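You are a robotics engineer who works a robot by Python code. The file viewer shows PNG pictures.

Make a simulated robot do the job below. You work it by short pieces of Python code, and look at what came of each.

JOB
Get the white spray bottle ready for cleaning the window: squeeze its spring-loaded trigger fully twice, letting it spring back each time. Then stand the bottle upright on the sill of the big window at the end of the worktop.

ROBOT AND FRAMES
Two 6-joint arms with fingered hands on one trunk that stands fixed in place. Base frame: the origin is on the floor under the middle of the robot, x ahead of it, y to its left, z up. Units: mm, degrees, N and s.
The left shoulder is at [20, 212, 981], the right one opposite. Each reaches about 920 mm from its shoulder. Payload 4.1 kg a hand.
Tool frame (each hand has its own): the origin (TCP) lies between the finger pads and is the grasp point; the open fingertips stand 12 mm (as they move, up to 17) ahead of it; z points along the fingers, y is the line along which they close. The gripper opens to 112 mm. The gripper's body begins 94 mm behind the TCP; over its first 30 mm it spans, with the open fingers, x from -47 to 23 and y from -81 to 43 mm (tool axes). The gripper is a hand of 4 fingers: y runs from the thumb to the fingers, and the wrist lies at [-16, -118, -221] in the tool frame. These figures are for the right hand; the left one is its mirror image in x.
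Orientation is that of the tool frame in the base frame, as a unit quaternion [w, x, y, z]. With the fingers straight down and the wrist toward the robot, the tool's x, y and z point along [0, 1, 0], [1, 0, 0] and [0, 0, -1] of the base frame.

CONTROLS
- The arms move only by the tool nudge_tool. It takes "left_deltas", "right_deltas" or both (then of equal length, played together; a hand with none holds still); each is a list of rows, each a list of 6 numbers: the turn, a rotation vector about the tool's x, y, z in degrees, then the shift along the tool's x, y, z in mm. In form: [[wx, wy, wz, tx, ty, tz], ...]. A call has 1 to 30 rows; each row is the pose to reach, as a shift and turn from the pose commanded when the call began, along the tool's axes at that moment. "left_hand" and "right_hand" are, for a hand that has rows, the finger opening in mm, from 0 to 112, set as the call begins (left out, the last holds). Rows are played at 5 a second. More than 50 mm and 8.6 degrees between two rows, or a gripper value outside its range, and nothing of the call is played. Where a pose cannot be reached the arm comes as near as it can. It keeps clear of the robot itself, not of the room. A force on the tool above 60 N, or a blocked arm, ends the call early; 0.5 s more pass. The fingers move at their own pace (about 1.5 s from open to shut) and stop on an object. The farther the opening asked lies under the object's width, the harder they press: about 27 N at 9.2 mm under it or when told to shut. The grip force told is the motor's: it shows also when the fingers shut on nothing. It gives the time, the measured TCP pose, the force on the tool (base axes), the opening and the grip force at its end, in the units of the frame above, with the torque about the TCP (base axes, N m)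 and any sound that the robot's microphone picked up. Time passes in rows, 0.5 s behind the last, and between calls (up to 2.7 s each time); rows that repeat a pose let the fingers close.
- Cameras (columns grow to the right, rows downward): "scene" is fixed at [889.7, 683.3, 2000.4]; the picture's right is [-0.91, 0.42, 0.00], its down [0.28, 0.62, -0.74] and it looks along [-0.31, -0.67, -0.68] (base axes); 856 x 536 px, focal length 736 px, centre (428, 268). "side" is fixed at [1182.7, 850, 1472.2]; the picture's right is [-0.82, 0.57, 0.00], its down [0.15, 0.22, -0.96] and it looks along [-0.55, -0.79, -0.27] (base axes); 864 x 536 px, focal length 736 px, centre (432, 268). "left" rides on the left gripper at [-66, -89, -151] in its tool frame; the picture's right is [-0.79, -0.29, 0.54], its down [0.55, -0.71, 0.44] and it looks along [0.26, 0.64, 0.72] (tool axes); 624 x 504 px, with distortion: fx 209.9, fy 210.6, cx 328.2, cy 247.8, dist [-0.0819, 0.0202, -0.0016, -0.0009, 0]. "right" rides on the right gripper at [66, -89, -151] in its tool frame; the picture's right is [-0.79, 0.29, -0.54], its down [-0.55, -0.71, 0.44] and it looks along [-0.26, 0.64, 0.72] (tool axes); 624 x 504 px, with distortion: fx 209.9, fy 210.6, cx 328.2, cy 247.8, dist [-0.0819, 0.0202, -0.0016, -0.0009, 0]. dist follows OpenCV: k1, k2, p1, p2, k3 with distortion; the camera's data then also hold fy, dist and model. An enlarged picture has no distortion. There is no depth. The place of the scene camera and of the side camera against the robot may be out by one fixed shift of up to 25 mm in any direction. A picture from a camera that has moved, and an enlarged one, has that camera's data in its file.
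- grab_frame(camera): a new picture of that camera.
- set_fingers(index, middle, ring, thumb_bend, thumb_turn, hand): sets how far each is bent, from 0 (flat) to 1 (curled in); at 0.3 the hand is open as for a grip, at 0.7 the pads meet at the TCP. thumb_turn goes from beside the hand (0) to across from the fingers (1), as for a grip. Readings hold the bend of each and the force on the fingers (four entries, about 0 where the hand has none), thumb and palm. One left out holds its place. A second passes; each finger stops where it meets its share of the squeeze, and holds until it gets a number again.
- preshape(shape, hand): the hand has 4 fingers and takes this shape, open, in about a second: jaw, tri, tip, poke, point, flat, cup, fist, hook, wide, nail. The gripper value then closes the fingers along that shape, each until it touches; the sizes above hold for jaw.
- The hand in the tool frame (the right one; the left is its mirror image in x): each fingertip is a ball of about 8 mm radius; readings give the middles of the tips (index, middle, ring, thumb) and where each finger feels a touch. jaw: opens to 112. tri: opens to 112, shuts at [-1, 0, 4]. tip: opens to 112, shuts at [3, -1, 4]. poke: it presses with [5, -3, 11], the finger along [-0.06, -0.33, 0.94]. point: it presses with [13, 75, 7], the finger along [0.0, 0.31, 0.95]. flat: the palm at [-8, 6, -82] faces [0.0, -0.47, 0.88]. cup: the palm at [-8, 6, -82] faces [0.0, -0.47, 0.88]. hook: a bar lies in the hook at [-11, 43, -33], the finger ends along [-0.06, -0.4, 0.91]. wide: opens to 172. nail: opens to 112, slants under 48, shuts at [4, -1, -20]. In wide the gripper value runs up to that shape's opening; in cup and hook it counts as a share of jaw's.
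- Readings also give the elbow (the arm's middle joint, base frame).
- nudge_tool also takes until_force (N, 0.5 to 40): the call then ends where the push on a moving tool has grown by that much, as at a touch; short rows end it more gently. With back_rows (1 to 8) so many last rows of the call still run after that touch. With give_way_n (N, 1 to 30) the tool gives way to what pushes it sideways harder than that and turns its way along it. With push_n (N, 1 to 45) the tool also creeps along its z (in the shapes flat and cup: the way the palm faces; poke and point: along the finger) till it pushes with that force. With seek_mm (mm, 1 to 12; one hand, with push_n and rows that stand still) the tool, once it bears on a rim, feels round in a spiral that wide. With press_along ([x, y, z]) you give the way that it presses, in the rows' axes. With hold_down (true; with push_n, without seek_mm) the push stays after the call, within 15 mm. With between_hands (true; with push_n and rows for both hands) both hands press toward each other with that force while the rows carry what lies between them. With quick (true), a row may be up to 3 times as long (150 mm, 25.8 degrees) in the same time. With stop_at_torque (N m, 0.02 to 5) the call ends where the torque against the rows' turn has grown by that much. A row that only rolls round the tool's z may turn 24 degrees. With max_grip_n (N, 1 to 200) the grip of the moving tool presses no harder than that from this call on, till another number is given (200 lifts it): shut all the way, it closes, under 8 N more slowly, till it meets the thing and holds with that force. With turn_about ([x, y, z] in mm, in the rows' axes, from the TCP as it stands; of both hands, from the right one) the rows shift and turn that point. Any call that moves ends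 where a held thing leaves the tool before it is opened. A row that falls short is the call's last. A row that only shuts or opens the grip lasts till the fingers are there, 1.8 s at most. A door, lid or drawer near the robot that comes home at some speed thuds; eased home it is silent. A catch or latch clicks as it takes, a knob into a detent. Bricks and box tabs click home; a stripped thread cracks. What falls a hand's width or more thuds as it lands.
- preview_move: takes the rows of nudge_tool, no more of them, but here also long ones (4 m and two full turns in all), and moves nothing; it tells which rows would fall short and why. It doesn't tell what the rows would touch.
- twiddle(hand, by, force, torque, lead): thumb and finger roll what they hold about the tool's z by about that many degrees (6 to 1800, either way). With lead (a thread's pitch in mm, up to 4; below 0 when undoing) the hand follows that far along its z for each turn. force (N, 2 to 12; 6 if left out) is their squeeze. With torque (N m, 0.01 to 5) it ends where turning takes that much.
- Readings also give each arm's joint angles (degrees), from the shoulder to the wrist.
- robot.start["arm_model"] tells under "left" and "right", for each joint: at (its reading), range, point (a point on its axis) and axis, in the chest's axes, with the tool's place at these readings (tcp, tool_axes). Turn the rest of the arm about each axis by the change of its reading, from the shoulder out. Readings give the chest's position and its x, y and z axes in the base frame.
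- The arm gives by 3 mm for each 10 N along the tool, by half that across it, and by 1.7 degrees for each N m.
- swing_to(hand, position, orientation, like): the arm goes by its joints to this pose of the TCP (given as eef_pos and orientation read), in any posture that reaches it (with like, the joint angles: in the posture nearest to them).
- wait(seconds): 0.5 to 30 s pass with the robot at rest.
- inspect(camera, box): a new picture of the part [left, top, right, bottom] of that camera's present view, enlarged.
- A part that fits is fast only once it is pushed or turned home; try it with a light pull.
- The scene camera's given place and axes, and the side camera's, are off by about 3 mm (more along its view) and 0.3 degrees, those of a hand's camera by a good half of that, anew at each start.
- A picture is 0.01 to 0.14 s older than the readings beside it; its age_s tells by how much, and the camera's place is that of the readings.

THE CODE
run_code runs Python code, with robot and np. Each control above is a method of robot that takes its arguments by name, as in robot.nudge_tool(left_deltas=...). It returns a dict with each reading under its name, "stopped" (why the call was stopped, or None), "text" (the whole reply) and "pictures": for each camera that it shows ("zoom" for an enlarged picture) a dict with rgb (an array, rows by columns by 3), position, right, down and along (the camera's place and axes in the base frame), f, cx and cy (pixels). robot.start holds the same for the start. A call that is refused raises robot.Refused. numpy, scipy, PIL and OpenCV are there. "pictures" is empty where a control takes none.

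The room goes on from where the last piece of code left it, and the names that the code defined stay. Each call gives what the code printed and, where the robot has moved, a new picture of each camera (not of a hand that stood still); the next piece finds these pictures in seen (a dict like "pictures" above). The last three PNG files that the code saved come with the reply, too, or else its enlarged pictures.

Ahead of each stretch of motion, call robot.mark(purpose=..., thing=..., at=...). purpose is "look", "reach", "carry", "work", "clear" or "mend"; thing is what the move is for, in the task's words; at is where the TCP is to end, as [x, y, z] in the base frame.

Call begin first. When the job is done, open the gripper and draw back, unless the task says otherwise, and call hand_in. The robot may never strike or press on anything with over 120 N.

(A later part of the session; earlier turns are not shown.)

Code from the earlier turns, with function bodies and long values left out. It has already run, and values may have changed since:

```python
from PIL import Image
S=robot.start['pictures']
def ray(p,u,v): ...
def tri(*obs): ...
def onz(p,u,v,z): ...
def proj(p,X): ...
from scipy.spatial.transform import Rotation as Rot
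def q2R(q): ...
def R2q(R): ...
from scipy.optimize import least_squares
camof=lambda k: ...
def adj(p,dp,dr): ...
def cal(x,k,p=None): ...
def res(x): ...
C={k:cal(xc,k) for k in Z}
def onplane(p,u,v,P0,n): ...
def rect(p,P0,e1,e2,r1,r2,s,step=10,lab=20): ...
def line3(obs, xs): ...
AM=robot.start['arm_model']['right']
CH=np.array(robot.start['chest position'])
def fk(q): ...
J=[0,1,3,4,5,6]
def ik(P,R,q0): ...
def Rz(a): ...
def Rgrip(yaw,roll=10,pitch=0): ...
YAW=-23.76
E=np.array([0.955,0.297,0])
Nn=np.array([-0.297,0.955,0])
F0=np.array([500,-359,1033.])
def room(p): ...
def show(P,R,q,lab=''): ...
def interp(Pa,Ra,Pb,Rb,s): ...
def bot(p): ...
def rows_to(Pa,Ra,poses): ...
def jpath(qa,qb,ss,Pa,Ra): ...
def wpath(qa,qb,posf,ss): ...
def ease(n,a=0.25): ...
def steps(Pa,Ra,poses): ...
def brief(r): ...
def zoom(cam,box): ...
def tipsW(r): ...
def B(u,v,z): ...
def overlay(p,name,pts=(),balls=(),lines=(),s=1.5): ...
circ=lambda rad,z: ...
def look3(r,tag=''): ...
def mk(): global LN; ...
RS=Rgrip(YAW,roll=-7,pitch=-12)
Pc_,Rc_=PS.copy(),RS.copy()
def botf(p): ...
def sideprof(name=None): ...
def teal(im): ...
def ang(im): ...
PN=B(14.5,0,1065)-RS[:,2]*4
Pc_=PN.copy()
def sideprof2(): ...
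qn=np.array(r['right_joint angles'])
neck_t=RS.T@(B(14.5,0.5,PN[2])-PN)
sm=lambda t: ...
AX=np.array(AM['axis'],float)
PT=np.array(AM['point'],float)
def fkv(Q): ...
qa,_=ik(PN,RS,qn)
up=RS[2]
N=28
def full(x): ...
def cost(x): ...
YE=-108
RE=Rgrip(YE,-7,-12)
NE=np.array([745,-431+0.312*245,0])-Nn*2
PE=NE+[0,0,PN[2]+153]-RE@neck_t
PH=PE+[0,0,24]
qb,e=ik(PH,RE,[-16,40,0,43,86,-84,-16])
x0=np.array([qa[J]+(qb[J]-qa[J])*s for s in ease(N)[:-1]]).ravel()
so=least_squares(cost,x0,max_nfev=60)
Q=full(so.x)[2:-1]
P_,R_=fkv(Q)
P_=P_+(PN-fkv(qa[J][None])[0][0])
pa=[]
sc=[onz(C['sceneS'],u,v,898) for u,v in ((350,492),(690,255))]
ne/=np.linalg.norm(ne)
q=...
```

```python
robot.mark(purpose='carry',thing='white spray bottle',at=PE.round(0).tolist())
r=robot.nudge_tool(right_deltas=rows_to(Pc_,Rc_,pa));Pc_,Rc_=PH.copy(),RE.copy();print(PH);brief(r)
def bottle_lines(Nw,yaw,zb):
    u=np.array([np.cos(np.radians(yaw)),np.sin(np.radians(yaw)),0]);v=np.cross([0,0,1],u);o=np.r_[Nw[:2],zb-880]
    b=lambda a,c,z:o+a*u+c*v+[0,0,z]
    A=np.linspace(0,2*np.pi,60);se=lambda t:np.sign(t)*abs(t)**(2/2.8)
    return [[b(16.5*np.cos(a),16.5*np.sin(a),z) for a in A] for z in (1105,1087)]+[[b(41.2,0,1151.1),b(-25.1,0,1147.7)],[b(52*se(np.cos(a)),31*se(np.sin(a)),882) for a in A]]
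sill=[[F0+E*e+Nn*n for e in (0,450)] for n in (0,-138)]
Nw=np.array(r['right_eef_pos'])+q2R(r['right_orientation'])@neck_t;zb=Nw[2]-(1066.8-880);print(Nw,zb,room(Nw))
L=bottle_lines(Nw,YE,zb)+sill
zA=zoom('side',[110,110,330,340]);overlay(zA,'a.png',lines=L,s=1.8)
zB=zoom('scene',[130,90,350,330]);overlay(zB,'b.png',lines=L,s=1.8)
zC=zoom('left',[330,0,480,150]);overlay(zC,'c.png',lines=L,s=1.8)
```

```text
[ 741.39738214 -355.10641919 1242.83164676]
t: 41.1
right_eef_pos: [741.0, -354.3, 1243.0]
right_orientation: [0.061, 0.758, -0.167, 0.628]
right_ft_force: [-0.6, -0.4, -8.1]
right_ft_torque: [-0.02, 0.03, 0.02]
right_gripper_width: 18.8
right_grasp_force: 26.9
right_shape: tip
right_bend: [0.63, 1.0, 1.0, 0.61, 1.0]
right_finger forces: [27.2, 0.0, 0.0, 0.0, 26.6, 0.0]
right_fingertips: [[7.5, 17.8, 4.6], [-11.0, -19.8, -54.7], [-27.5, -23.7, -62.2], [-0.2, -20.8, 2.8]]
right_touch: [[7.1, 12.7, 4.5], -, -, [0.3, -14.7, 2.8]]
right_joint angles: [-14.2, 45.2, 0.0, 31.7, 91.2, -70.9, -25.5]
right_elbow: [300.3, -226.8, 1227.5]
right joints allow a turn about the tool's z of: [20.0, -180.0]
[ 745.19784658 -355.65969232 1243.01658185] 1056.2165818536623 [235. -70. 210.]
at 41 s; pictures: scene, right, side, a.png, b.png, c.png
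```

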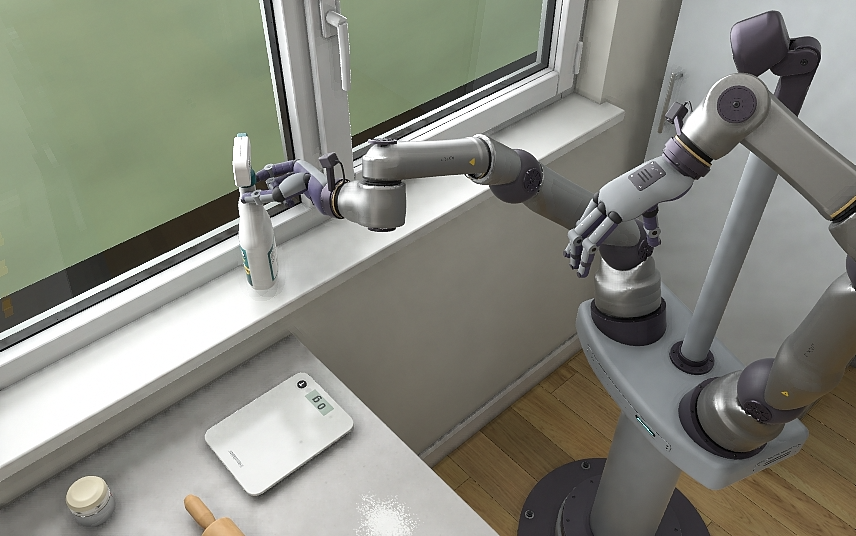

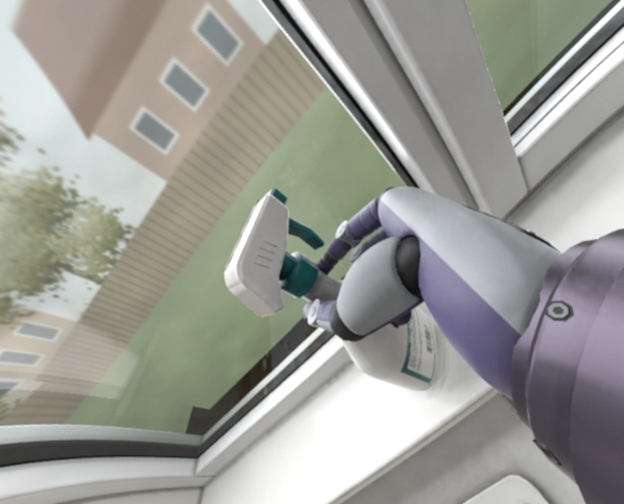

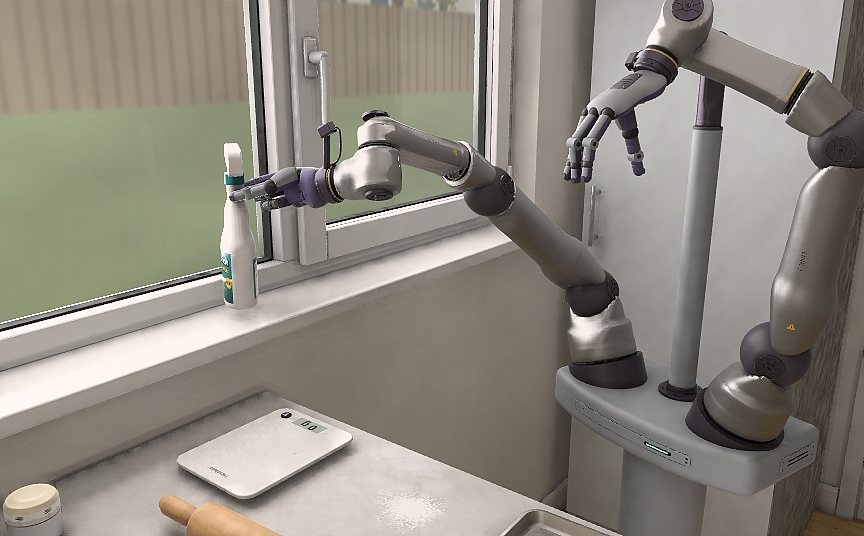

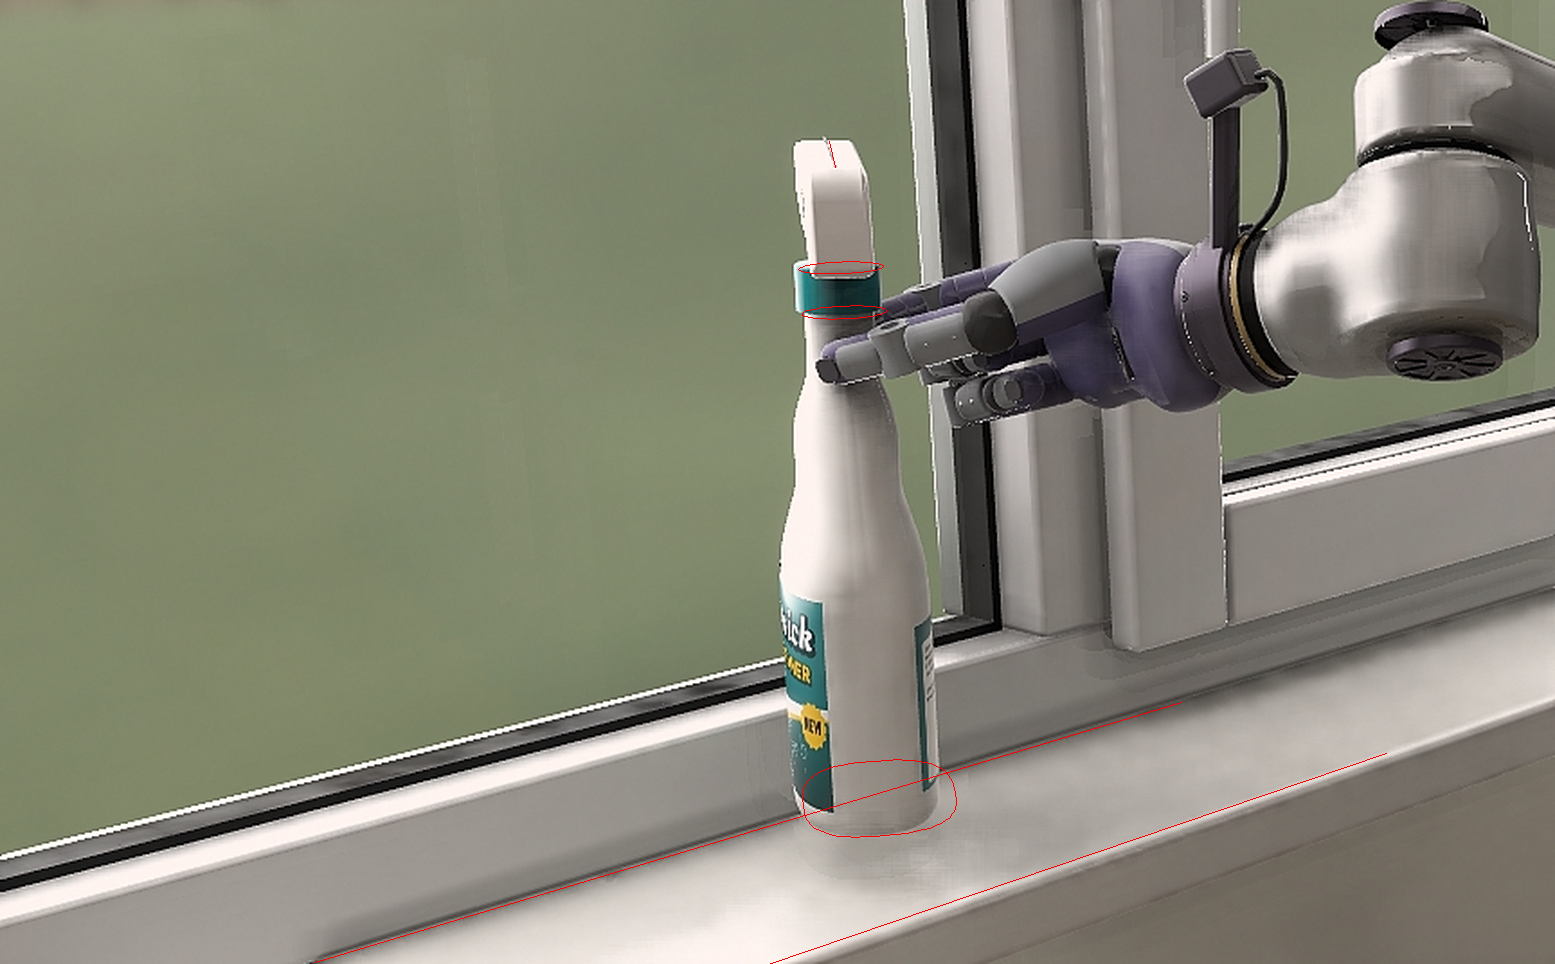

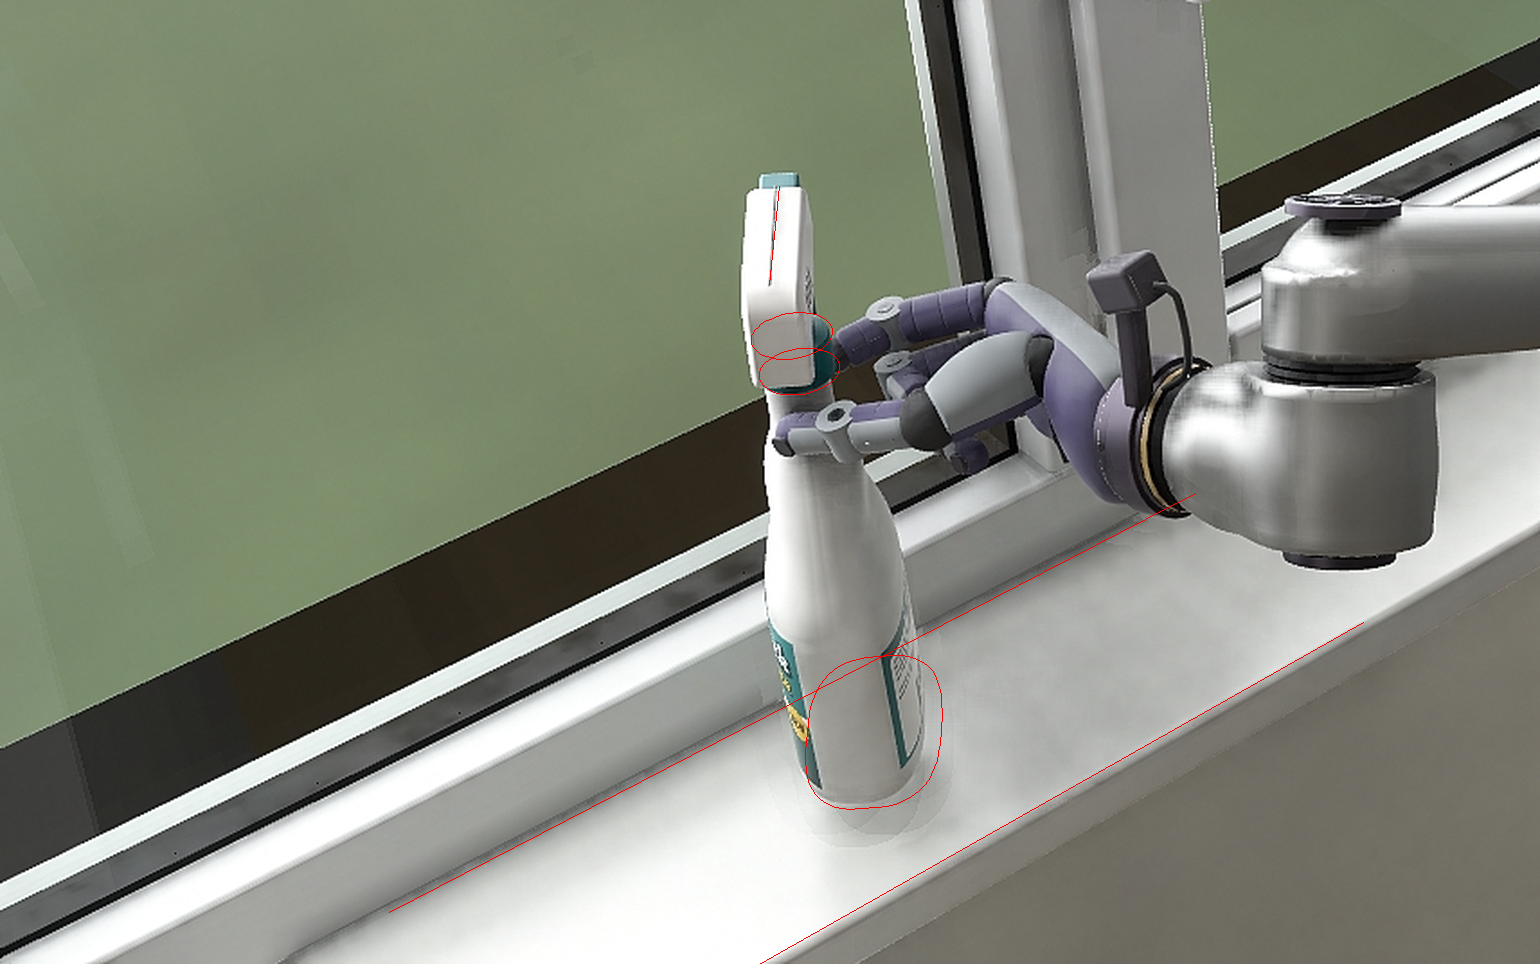

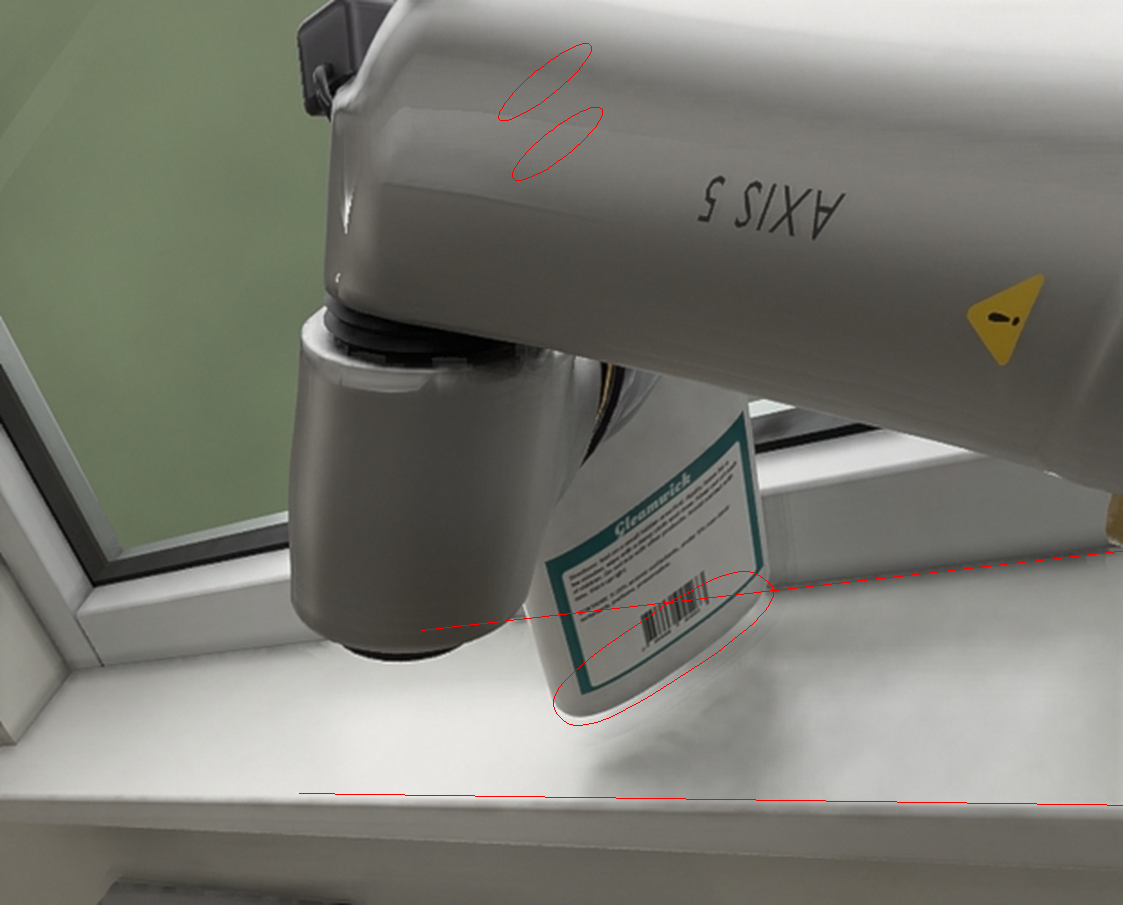

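```python
robot.mark(purpose='carry',thing='white spray bottle',at=PE.round(0).tolist())
ds=[4,9,14,18,20.5,22,23.5,25,26.5,28,29.5,31,32.5]
r=robot.nudge_tool(right_deltas=rows_to(Pc_,Rc_,[(PH-[0,0,d],RE) for d in ds]),until_force=5);brief(r)
Nw=np.array(r['right_eef_pos'])+q2R(r['right_orientation'])@neck_t;zb=Nw[2]-(1066.8-880);print(Nw,zb,room(Nw))
L=bottle_lines(Nw,YE,1033)+sill
overlay(zoom('side',[170,130,310,340]),'a.png',lines=L,s=1.8)
overlay(zoom('left',[385,75,455,150]),'c.png',lines=L,s=1.8)
```

```text
t: 43.9
right_eef_pos: [741.5, -354.6, 1218.0]
right_orientation: [0.061, 0.757, -0.167, 0.629]
right_ft_force: [0.6, -0.6, -4.0]
right_ft_torque: [-0.04, 0.03, 0.02]
right_gripper_width: 18.6
right_grasp_force: 26.6
right_shape: tip
right_bend: [0.63, 1.0, 1.0, 0.61, 1.0]
right_finger forces: [28.0, 0.1, 0.0, 0.0, 26.5, 0.0]
right_fingertips: [[7.5, 17.8, 4.6], [-11.0, -19.8, -54.7], [-27.5, -23.7, -62.2], [1.2, -21.4, 2.8]]
right_touch: [[7.1, 12.6, 4.2], -, -, [1.2, -15.2, 2.7]]
right_joint angles: [-13.5, 44.2, 0.0, 38.7, 89.1, -70.1, -19.2]
right_elbow: [297.4, -232.1, 1229.1]
right joints allow a turn about the tool's z of: [30.0, -180.0]
stopped in row 11 (right hand): the force on the tool changed by as much as was asked; the commanded pose now lies on the row's line, as far along as the tool got
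[ 745.69749544 -355.96057149 1218.02883277] 1031.2288327744518 [236. -70. 185.]
at 44 s; pictures: scene, right, side, a.png, c.png
```

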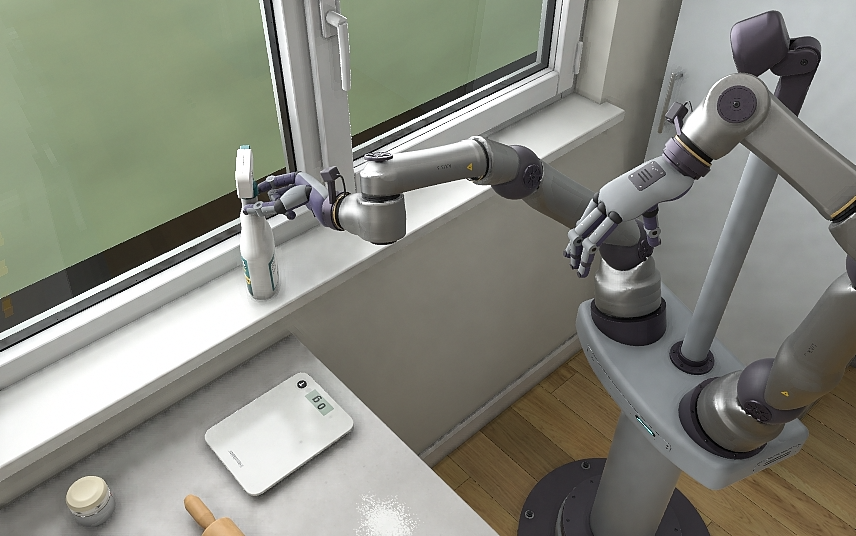

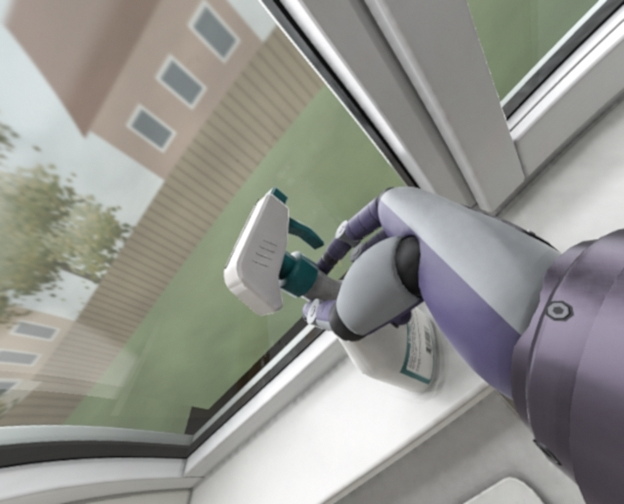

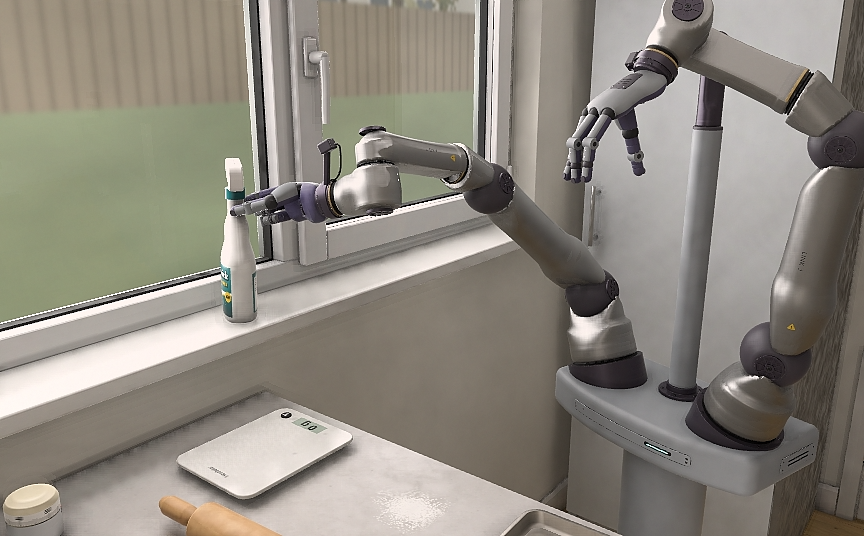

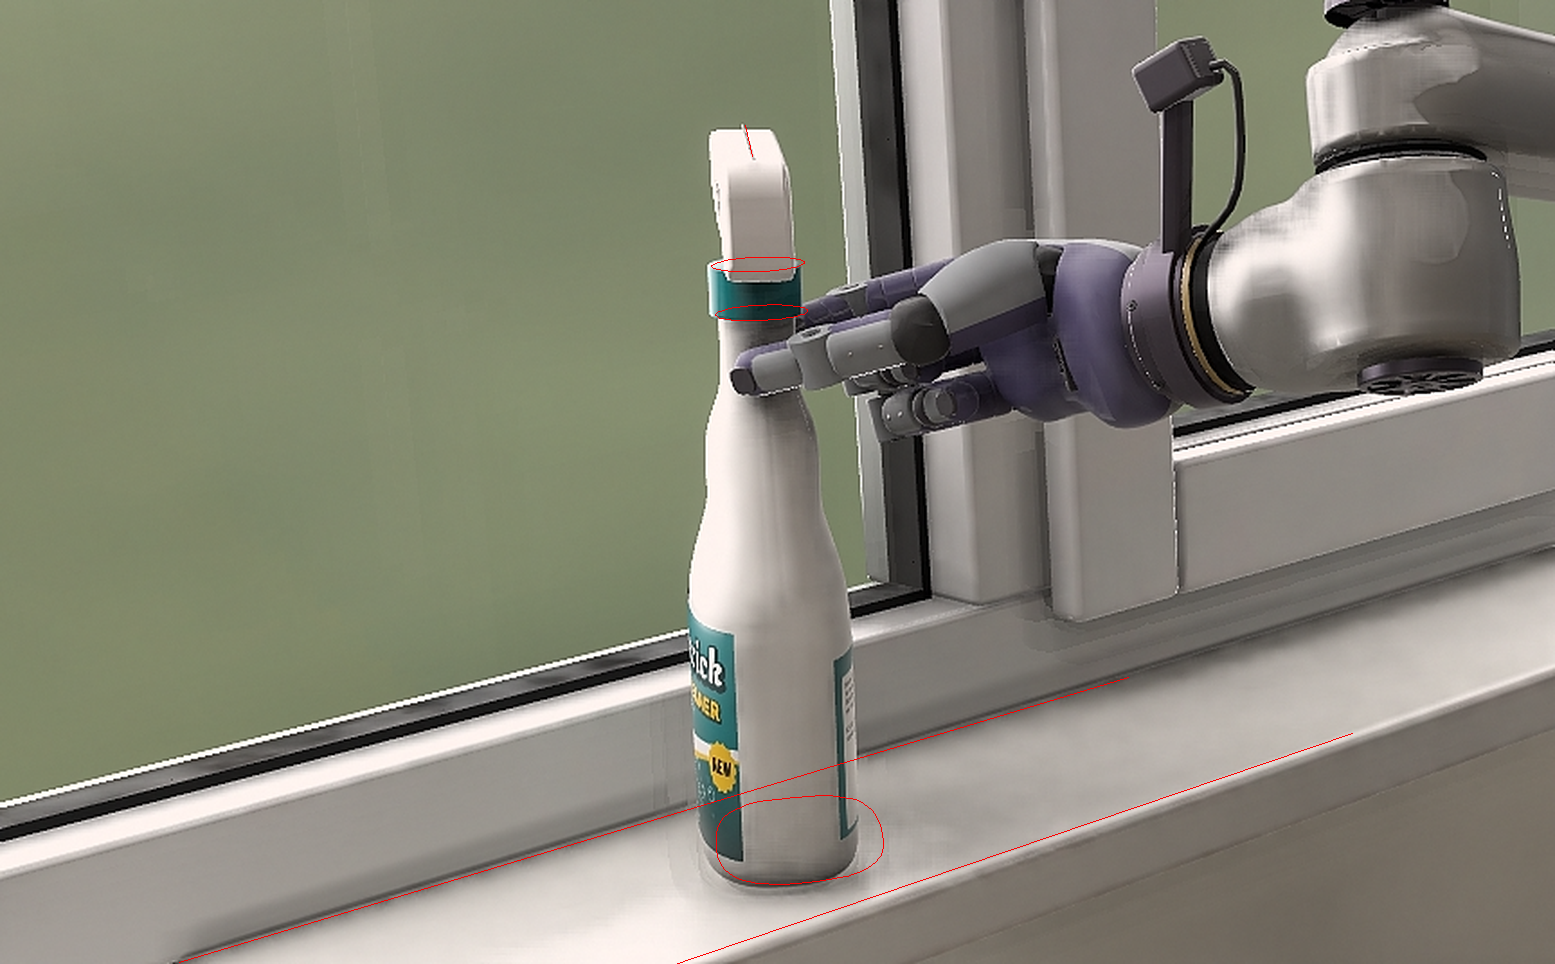

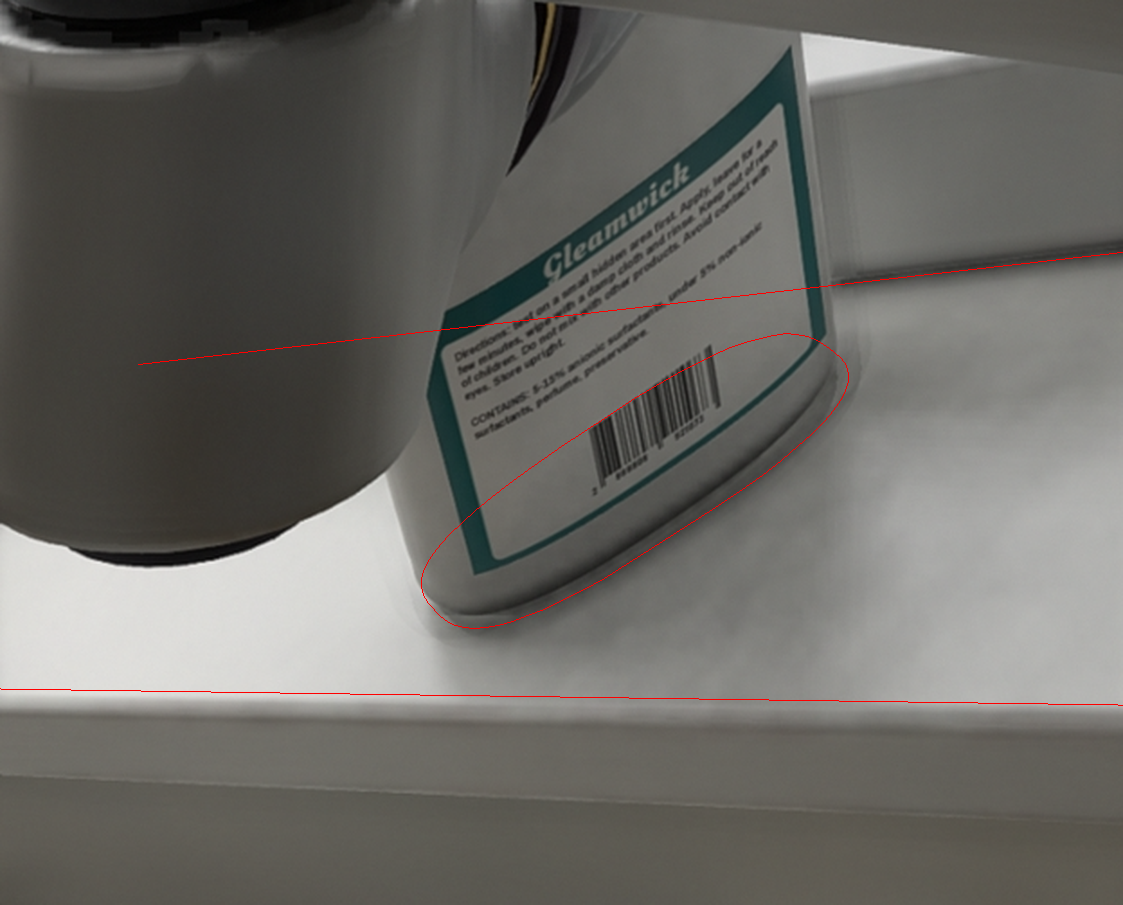

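```python
Pc_=np.array([PH[0],PH[1],r['right_eef_pos'][2]])
VE=np.array([-np.sin(np.radians(YE)),np.cos(np.radians(YE)),0])
PR1=Pc_-VE*50-[0,0,2];PR2=PR1-VE*60+Nn*60+[0,0,5]
robot.mark(purpose='clear',thing='white spray bottle',at=PR2.round(0).tolist())
pa=[(Pc_-[0,0,d],RE) for d in (0.7,1.4,2,2)]+[(Pc_-[0,0,2]-VE*d,RE) for d in (4,14,30,50)]
print(robot.preview_move(right_deltas=rows_to(Pc_,RE,pa+[(PR2,RE)]))['text'])
r=robot.nudge_tool(right_deltas=rows_to(Pc_,RE,pa),right_hand=48);brief(r)
if r['stopped'] is None and max(r['right_finger forces'])<0.6:
    r=robot.nudge_tool(right_deltas=rows_to(PR1,RE,[(PR1+(PR2-PR1)*s,RE) for s in (0.2,0.45,0.7,0.88,0.97,1)]),right_hand=112);brief(r)
L=bottle_lines(Nw+VE*5,YE,1033)+sill
overlay(zoom('side',[170,130,310,340]),'a.png',lines=L,s=1.5)
overlay(zoom('scene',[170,120,330,330]),'b.png',s=1.5)
overlay(zoom('right',[170,150,450,430]),'c.png',s=1.8)
```

```text
every row is in reach
right fingertips at the last pose, as now bent (base frame): [[619.0, -282.0, 1225.0], [573.0, -226.0, 1223.0], [564.0, -217.0, 1209.0], [629.0, -244.0, 1223.0]]
t: 47.1
right_eef_pos: [694.2, -338.1, 1215.8]
right_orientation: [0.06, 0.757, -0.166, 0.629]
right_ft_force: [0.6, 0.1, 0.2]
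right_ft_torque: [0.0, -0.02, 0.01]
right_gripper_width: 48.3
right_grasp_force: 0.0
right_shape: tip
right_bend: [0.53, 0.91, 0.94, 0.53, 1.0]
right_finger forces: [0.0, 0.0, 0.0, 0.0, 0.0, 0.0]
right_fingertips: [[9.5, 32.0, 4.7], [-10.5, -16.1, -35.9], [-26.9, -21.1, -45.4], [0.1, -32.4, 2.8]]
right_joint angles: [-16.6, 35.3, 0.0, 57.5, 85.7, -73.7, -8.8]
right_elbow: [255.7, -243.0, 1270.5]
right joints allow a turn about the tool's z of: [100.0, -190.0]
t: 48.7
right_eef_pos: [619.6, -262.0, 1221.2]
right_orientation: [0.061, 0.757, -0.166, 0.628]
right_ft_force: [0.4, 0.9, 0.7]
right_ft_torque: [-0.01, 0.01, -0.01]
right_gripper_width: 106.5
right_grasp_force: 0.1
right_shape: tip
right_bend: [0.31, 0.91, 0.94, 0.34, 0.97]
right_finger forces: [0.1, 0.1, 0.0, 0.0, 0.0, 0.0]
right_fingertips: [[11.7, 61.7, 3.9], [-10.5, -16.1, -35.9], [-26.9, -21.1, -45.4], [-0.1, -64.9, 2.1]]
right_joint angles: [-27.6, 29.2, 0.0, 73.2, 85.6, -85.3, 0.0]
right_elbow: [209.3, -224.2, 1302.1]
right joints allow a turn about the tool's z of: [110.0, -190.0]
at 49 s; pictures: scene, right, side, a.png, b.png, c.png
```

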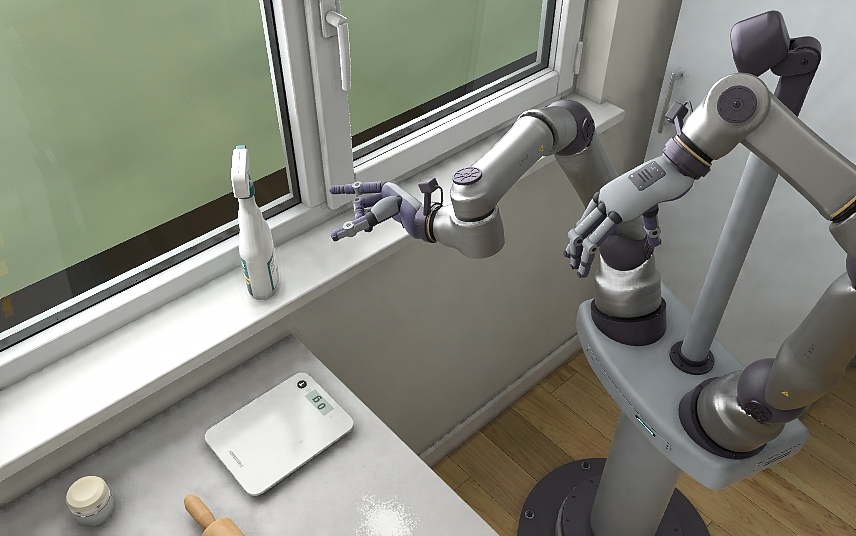

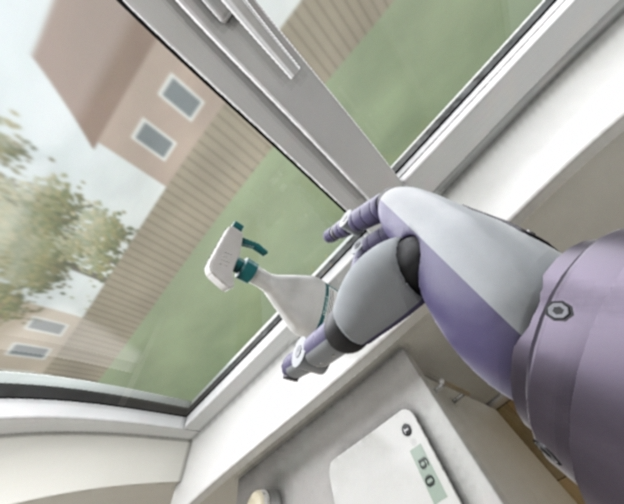

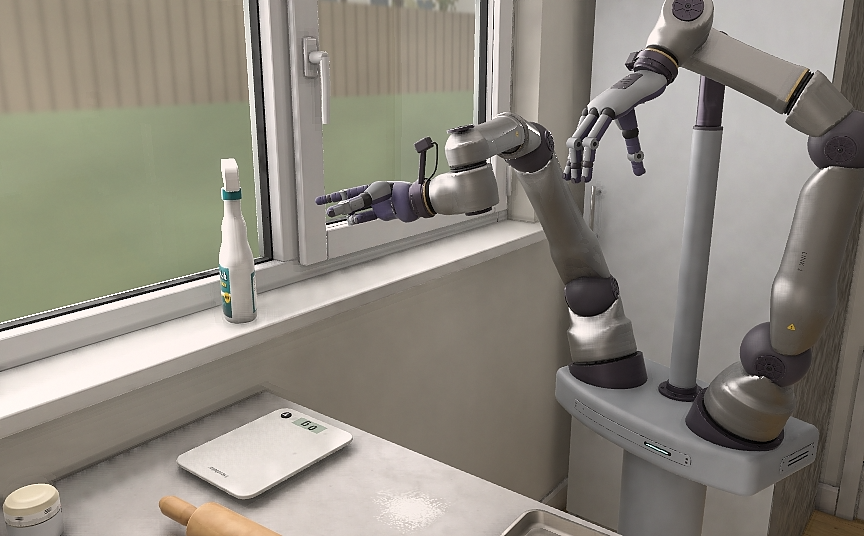

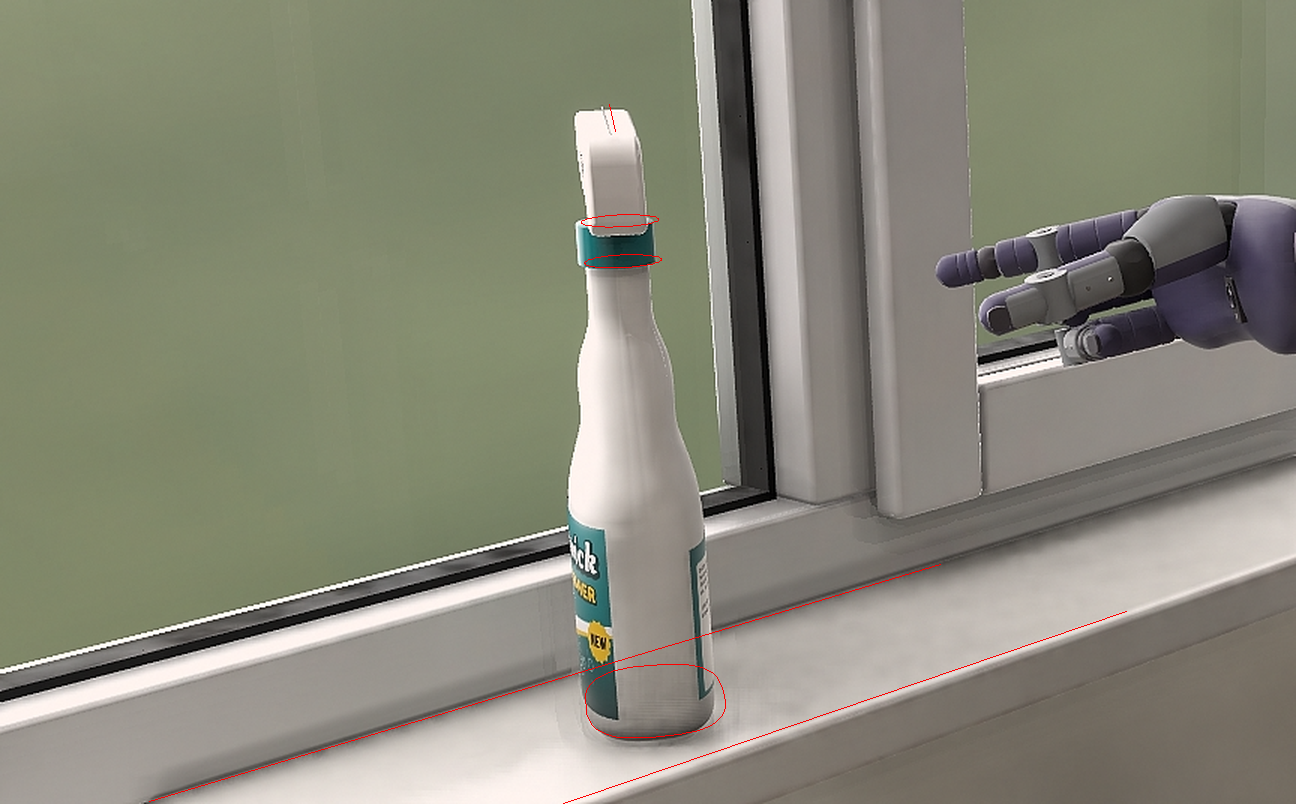

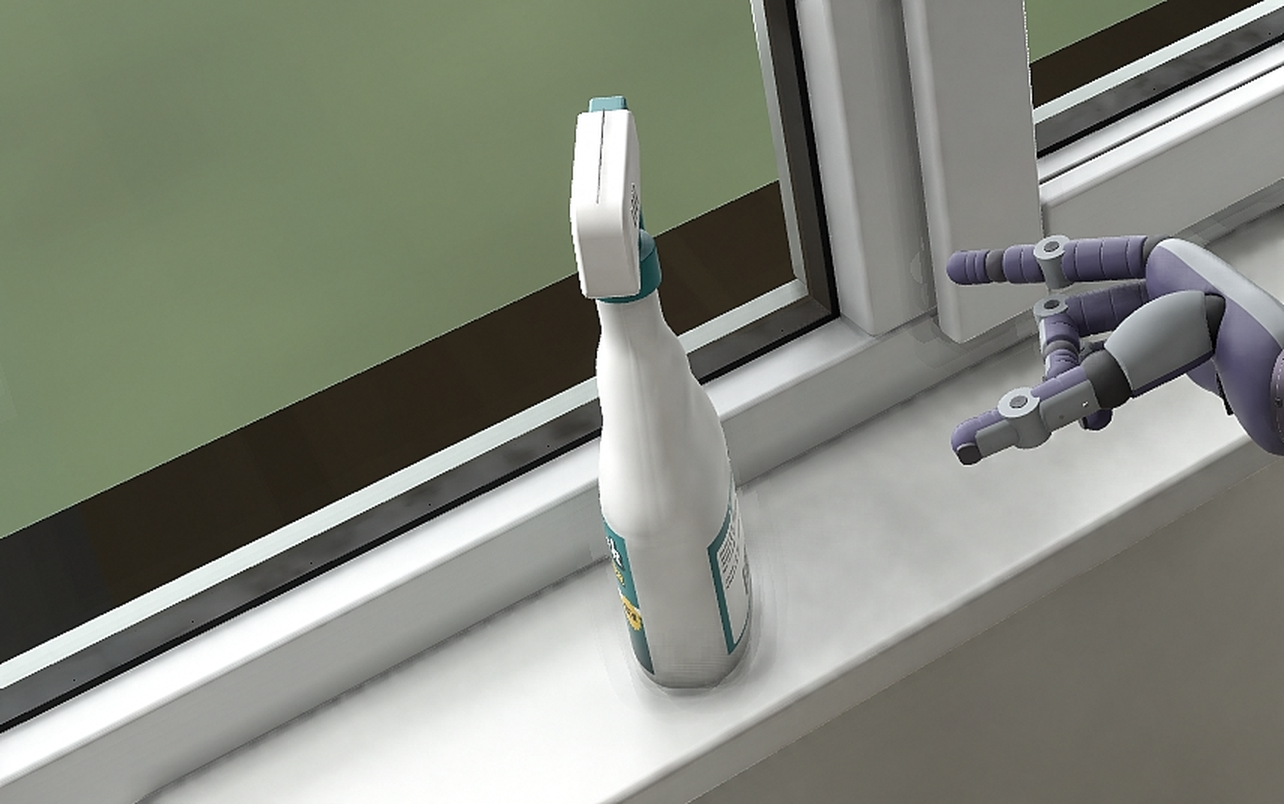

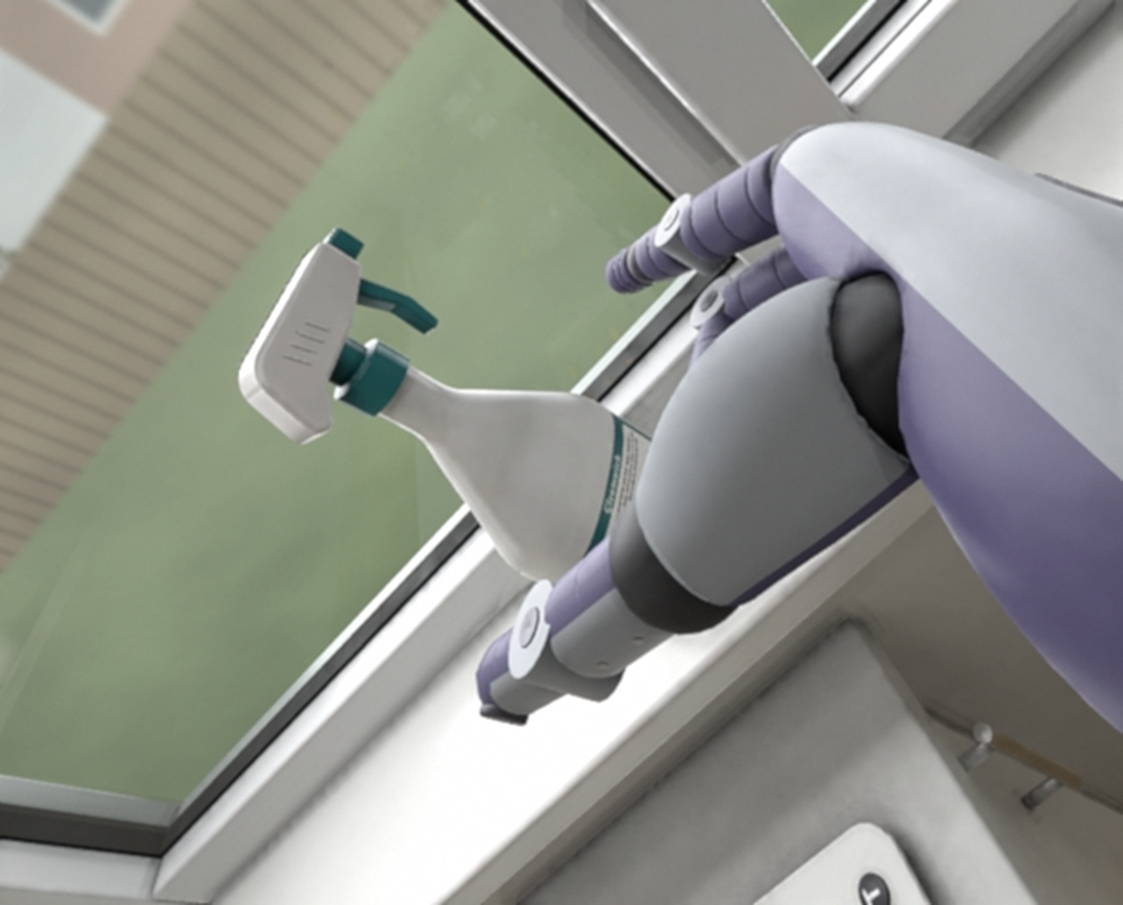

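```python
out=[]
for c in ('scene','side'):
    a=robot.grab_frame(camera=c)['pictures'][c]['rgb'].astype(float);b=S[c]['rgb'].astype(float)
    out.append(np.clip(abs(a-b)*3,0,255).astype(np.uint8))
Image.fromarray(np.hstack(out)).save('a.png')
overlay(zoom('left',[330,0,470,200]),'b.png',s=1.5)
```

```text
at 49 s; pictures: a.png, b.png
```

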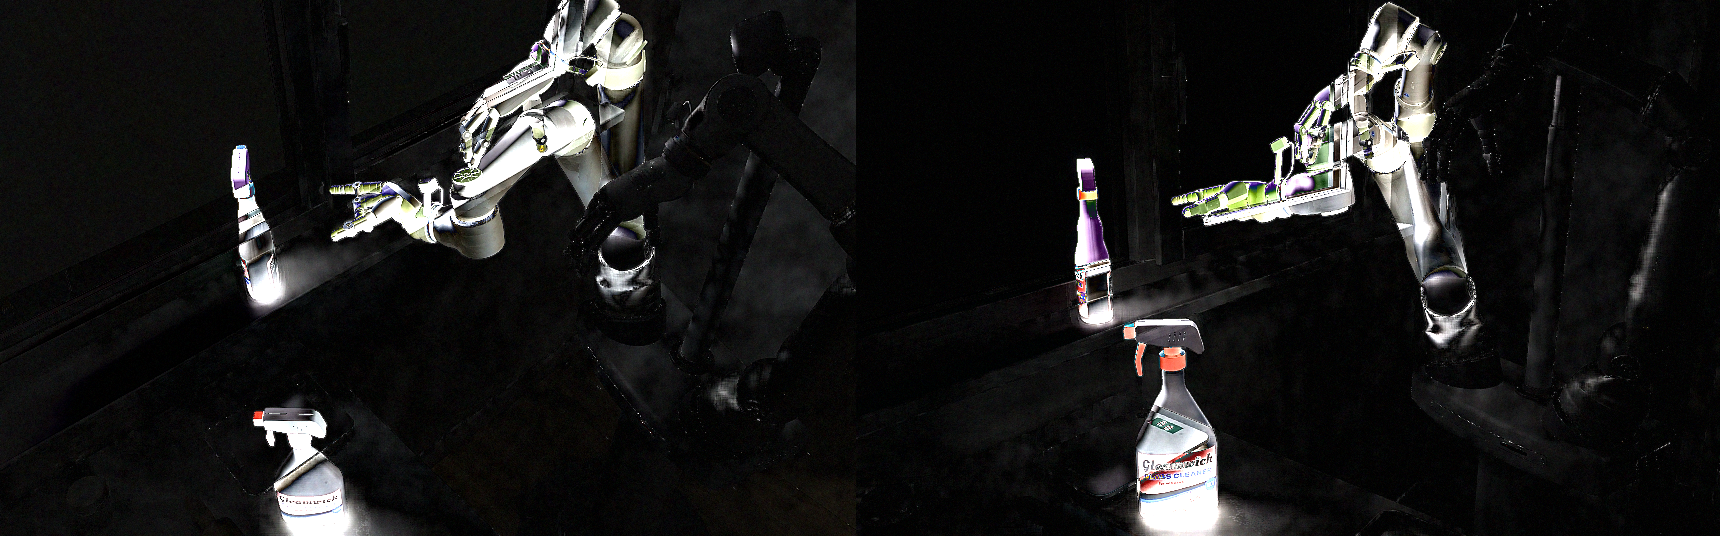

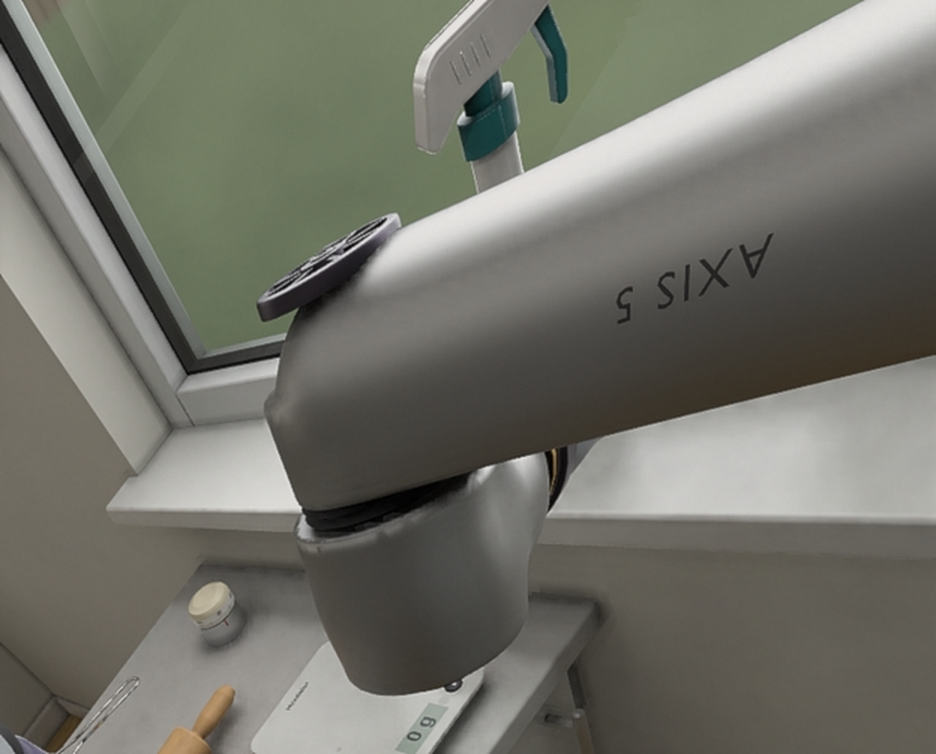

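Request:
hand_in()

```text
Handed in.
```

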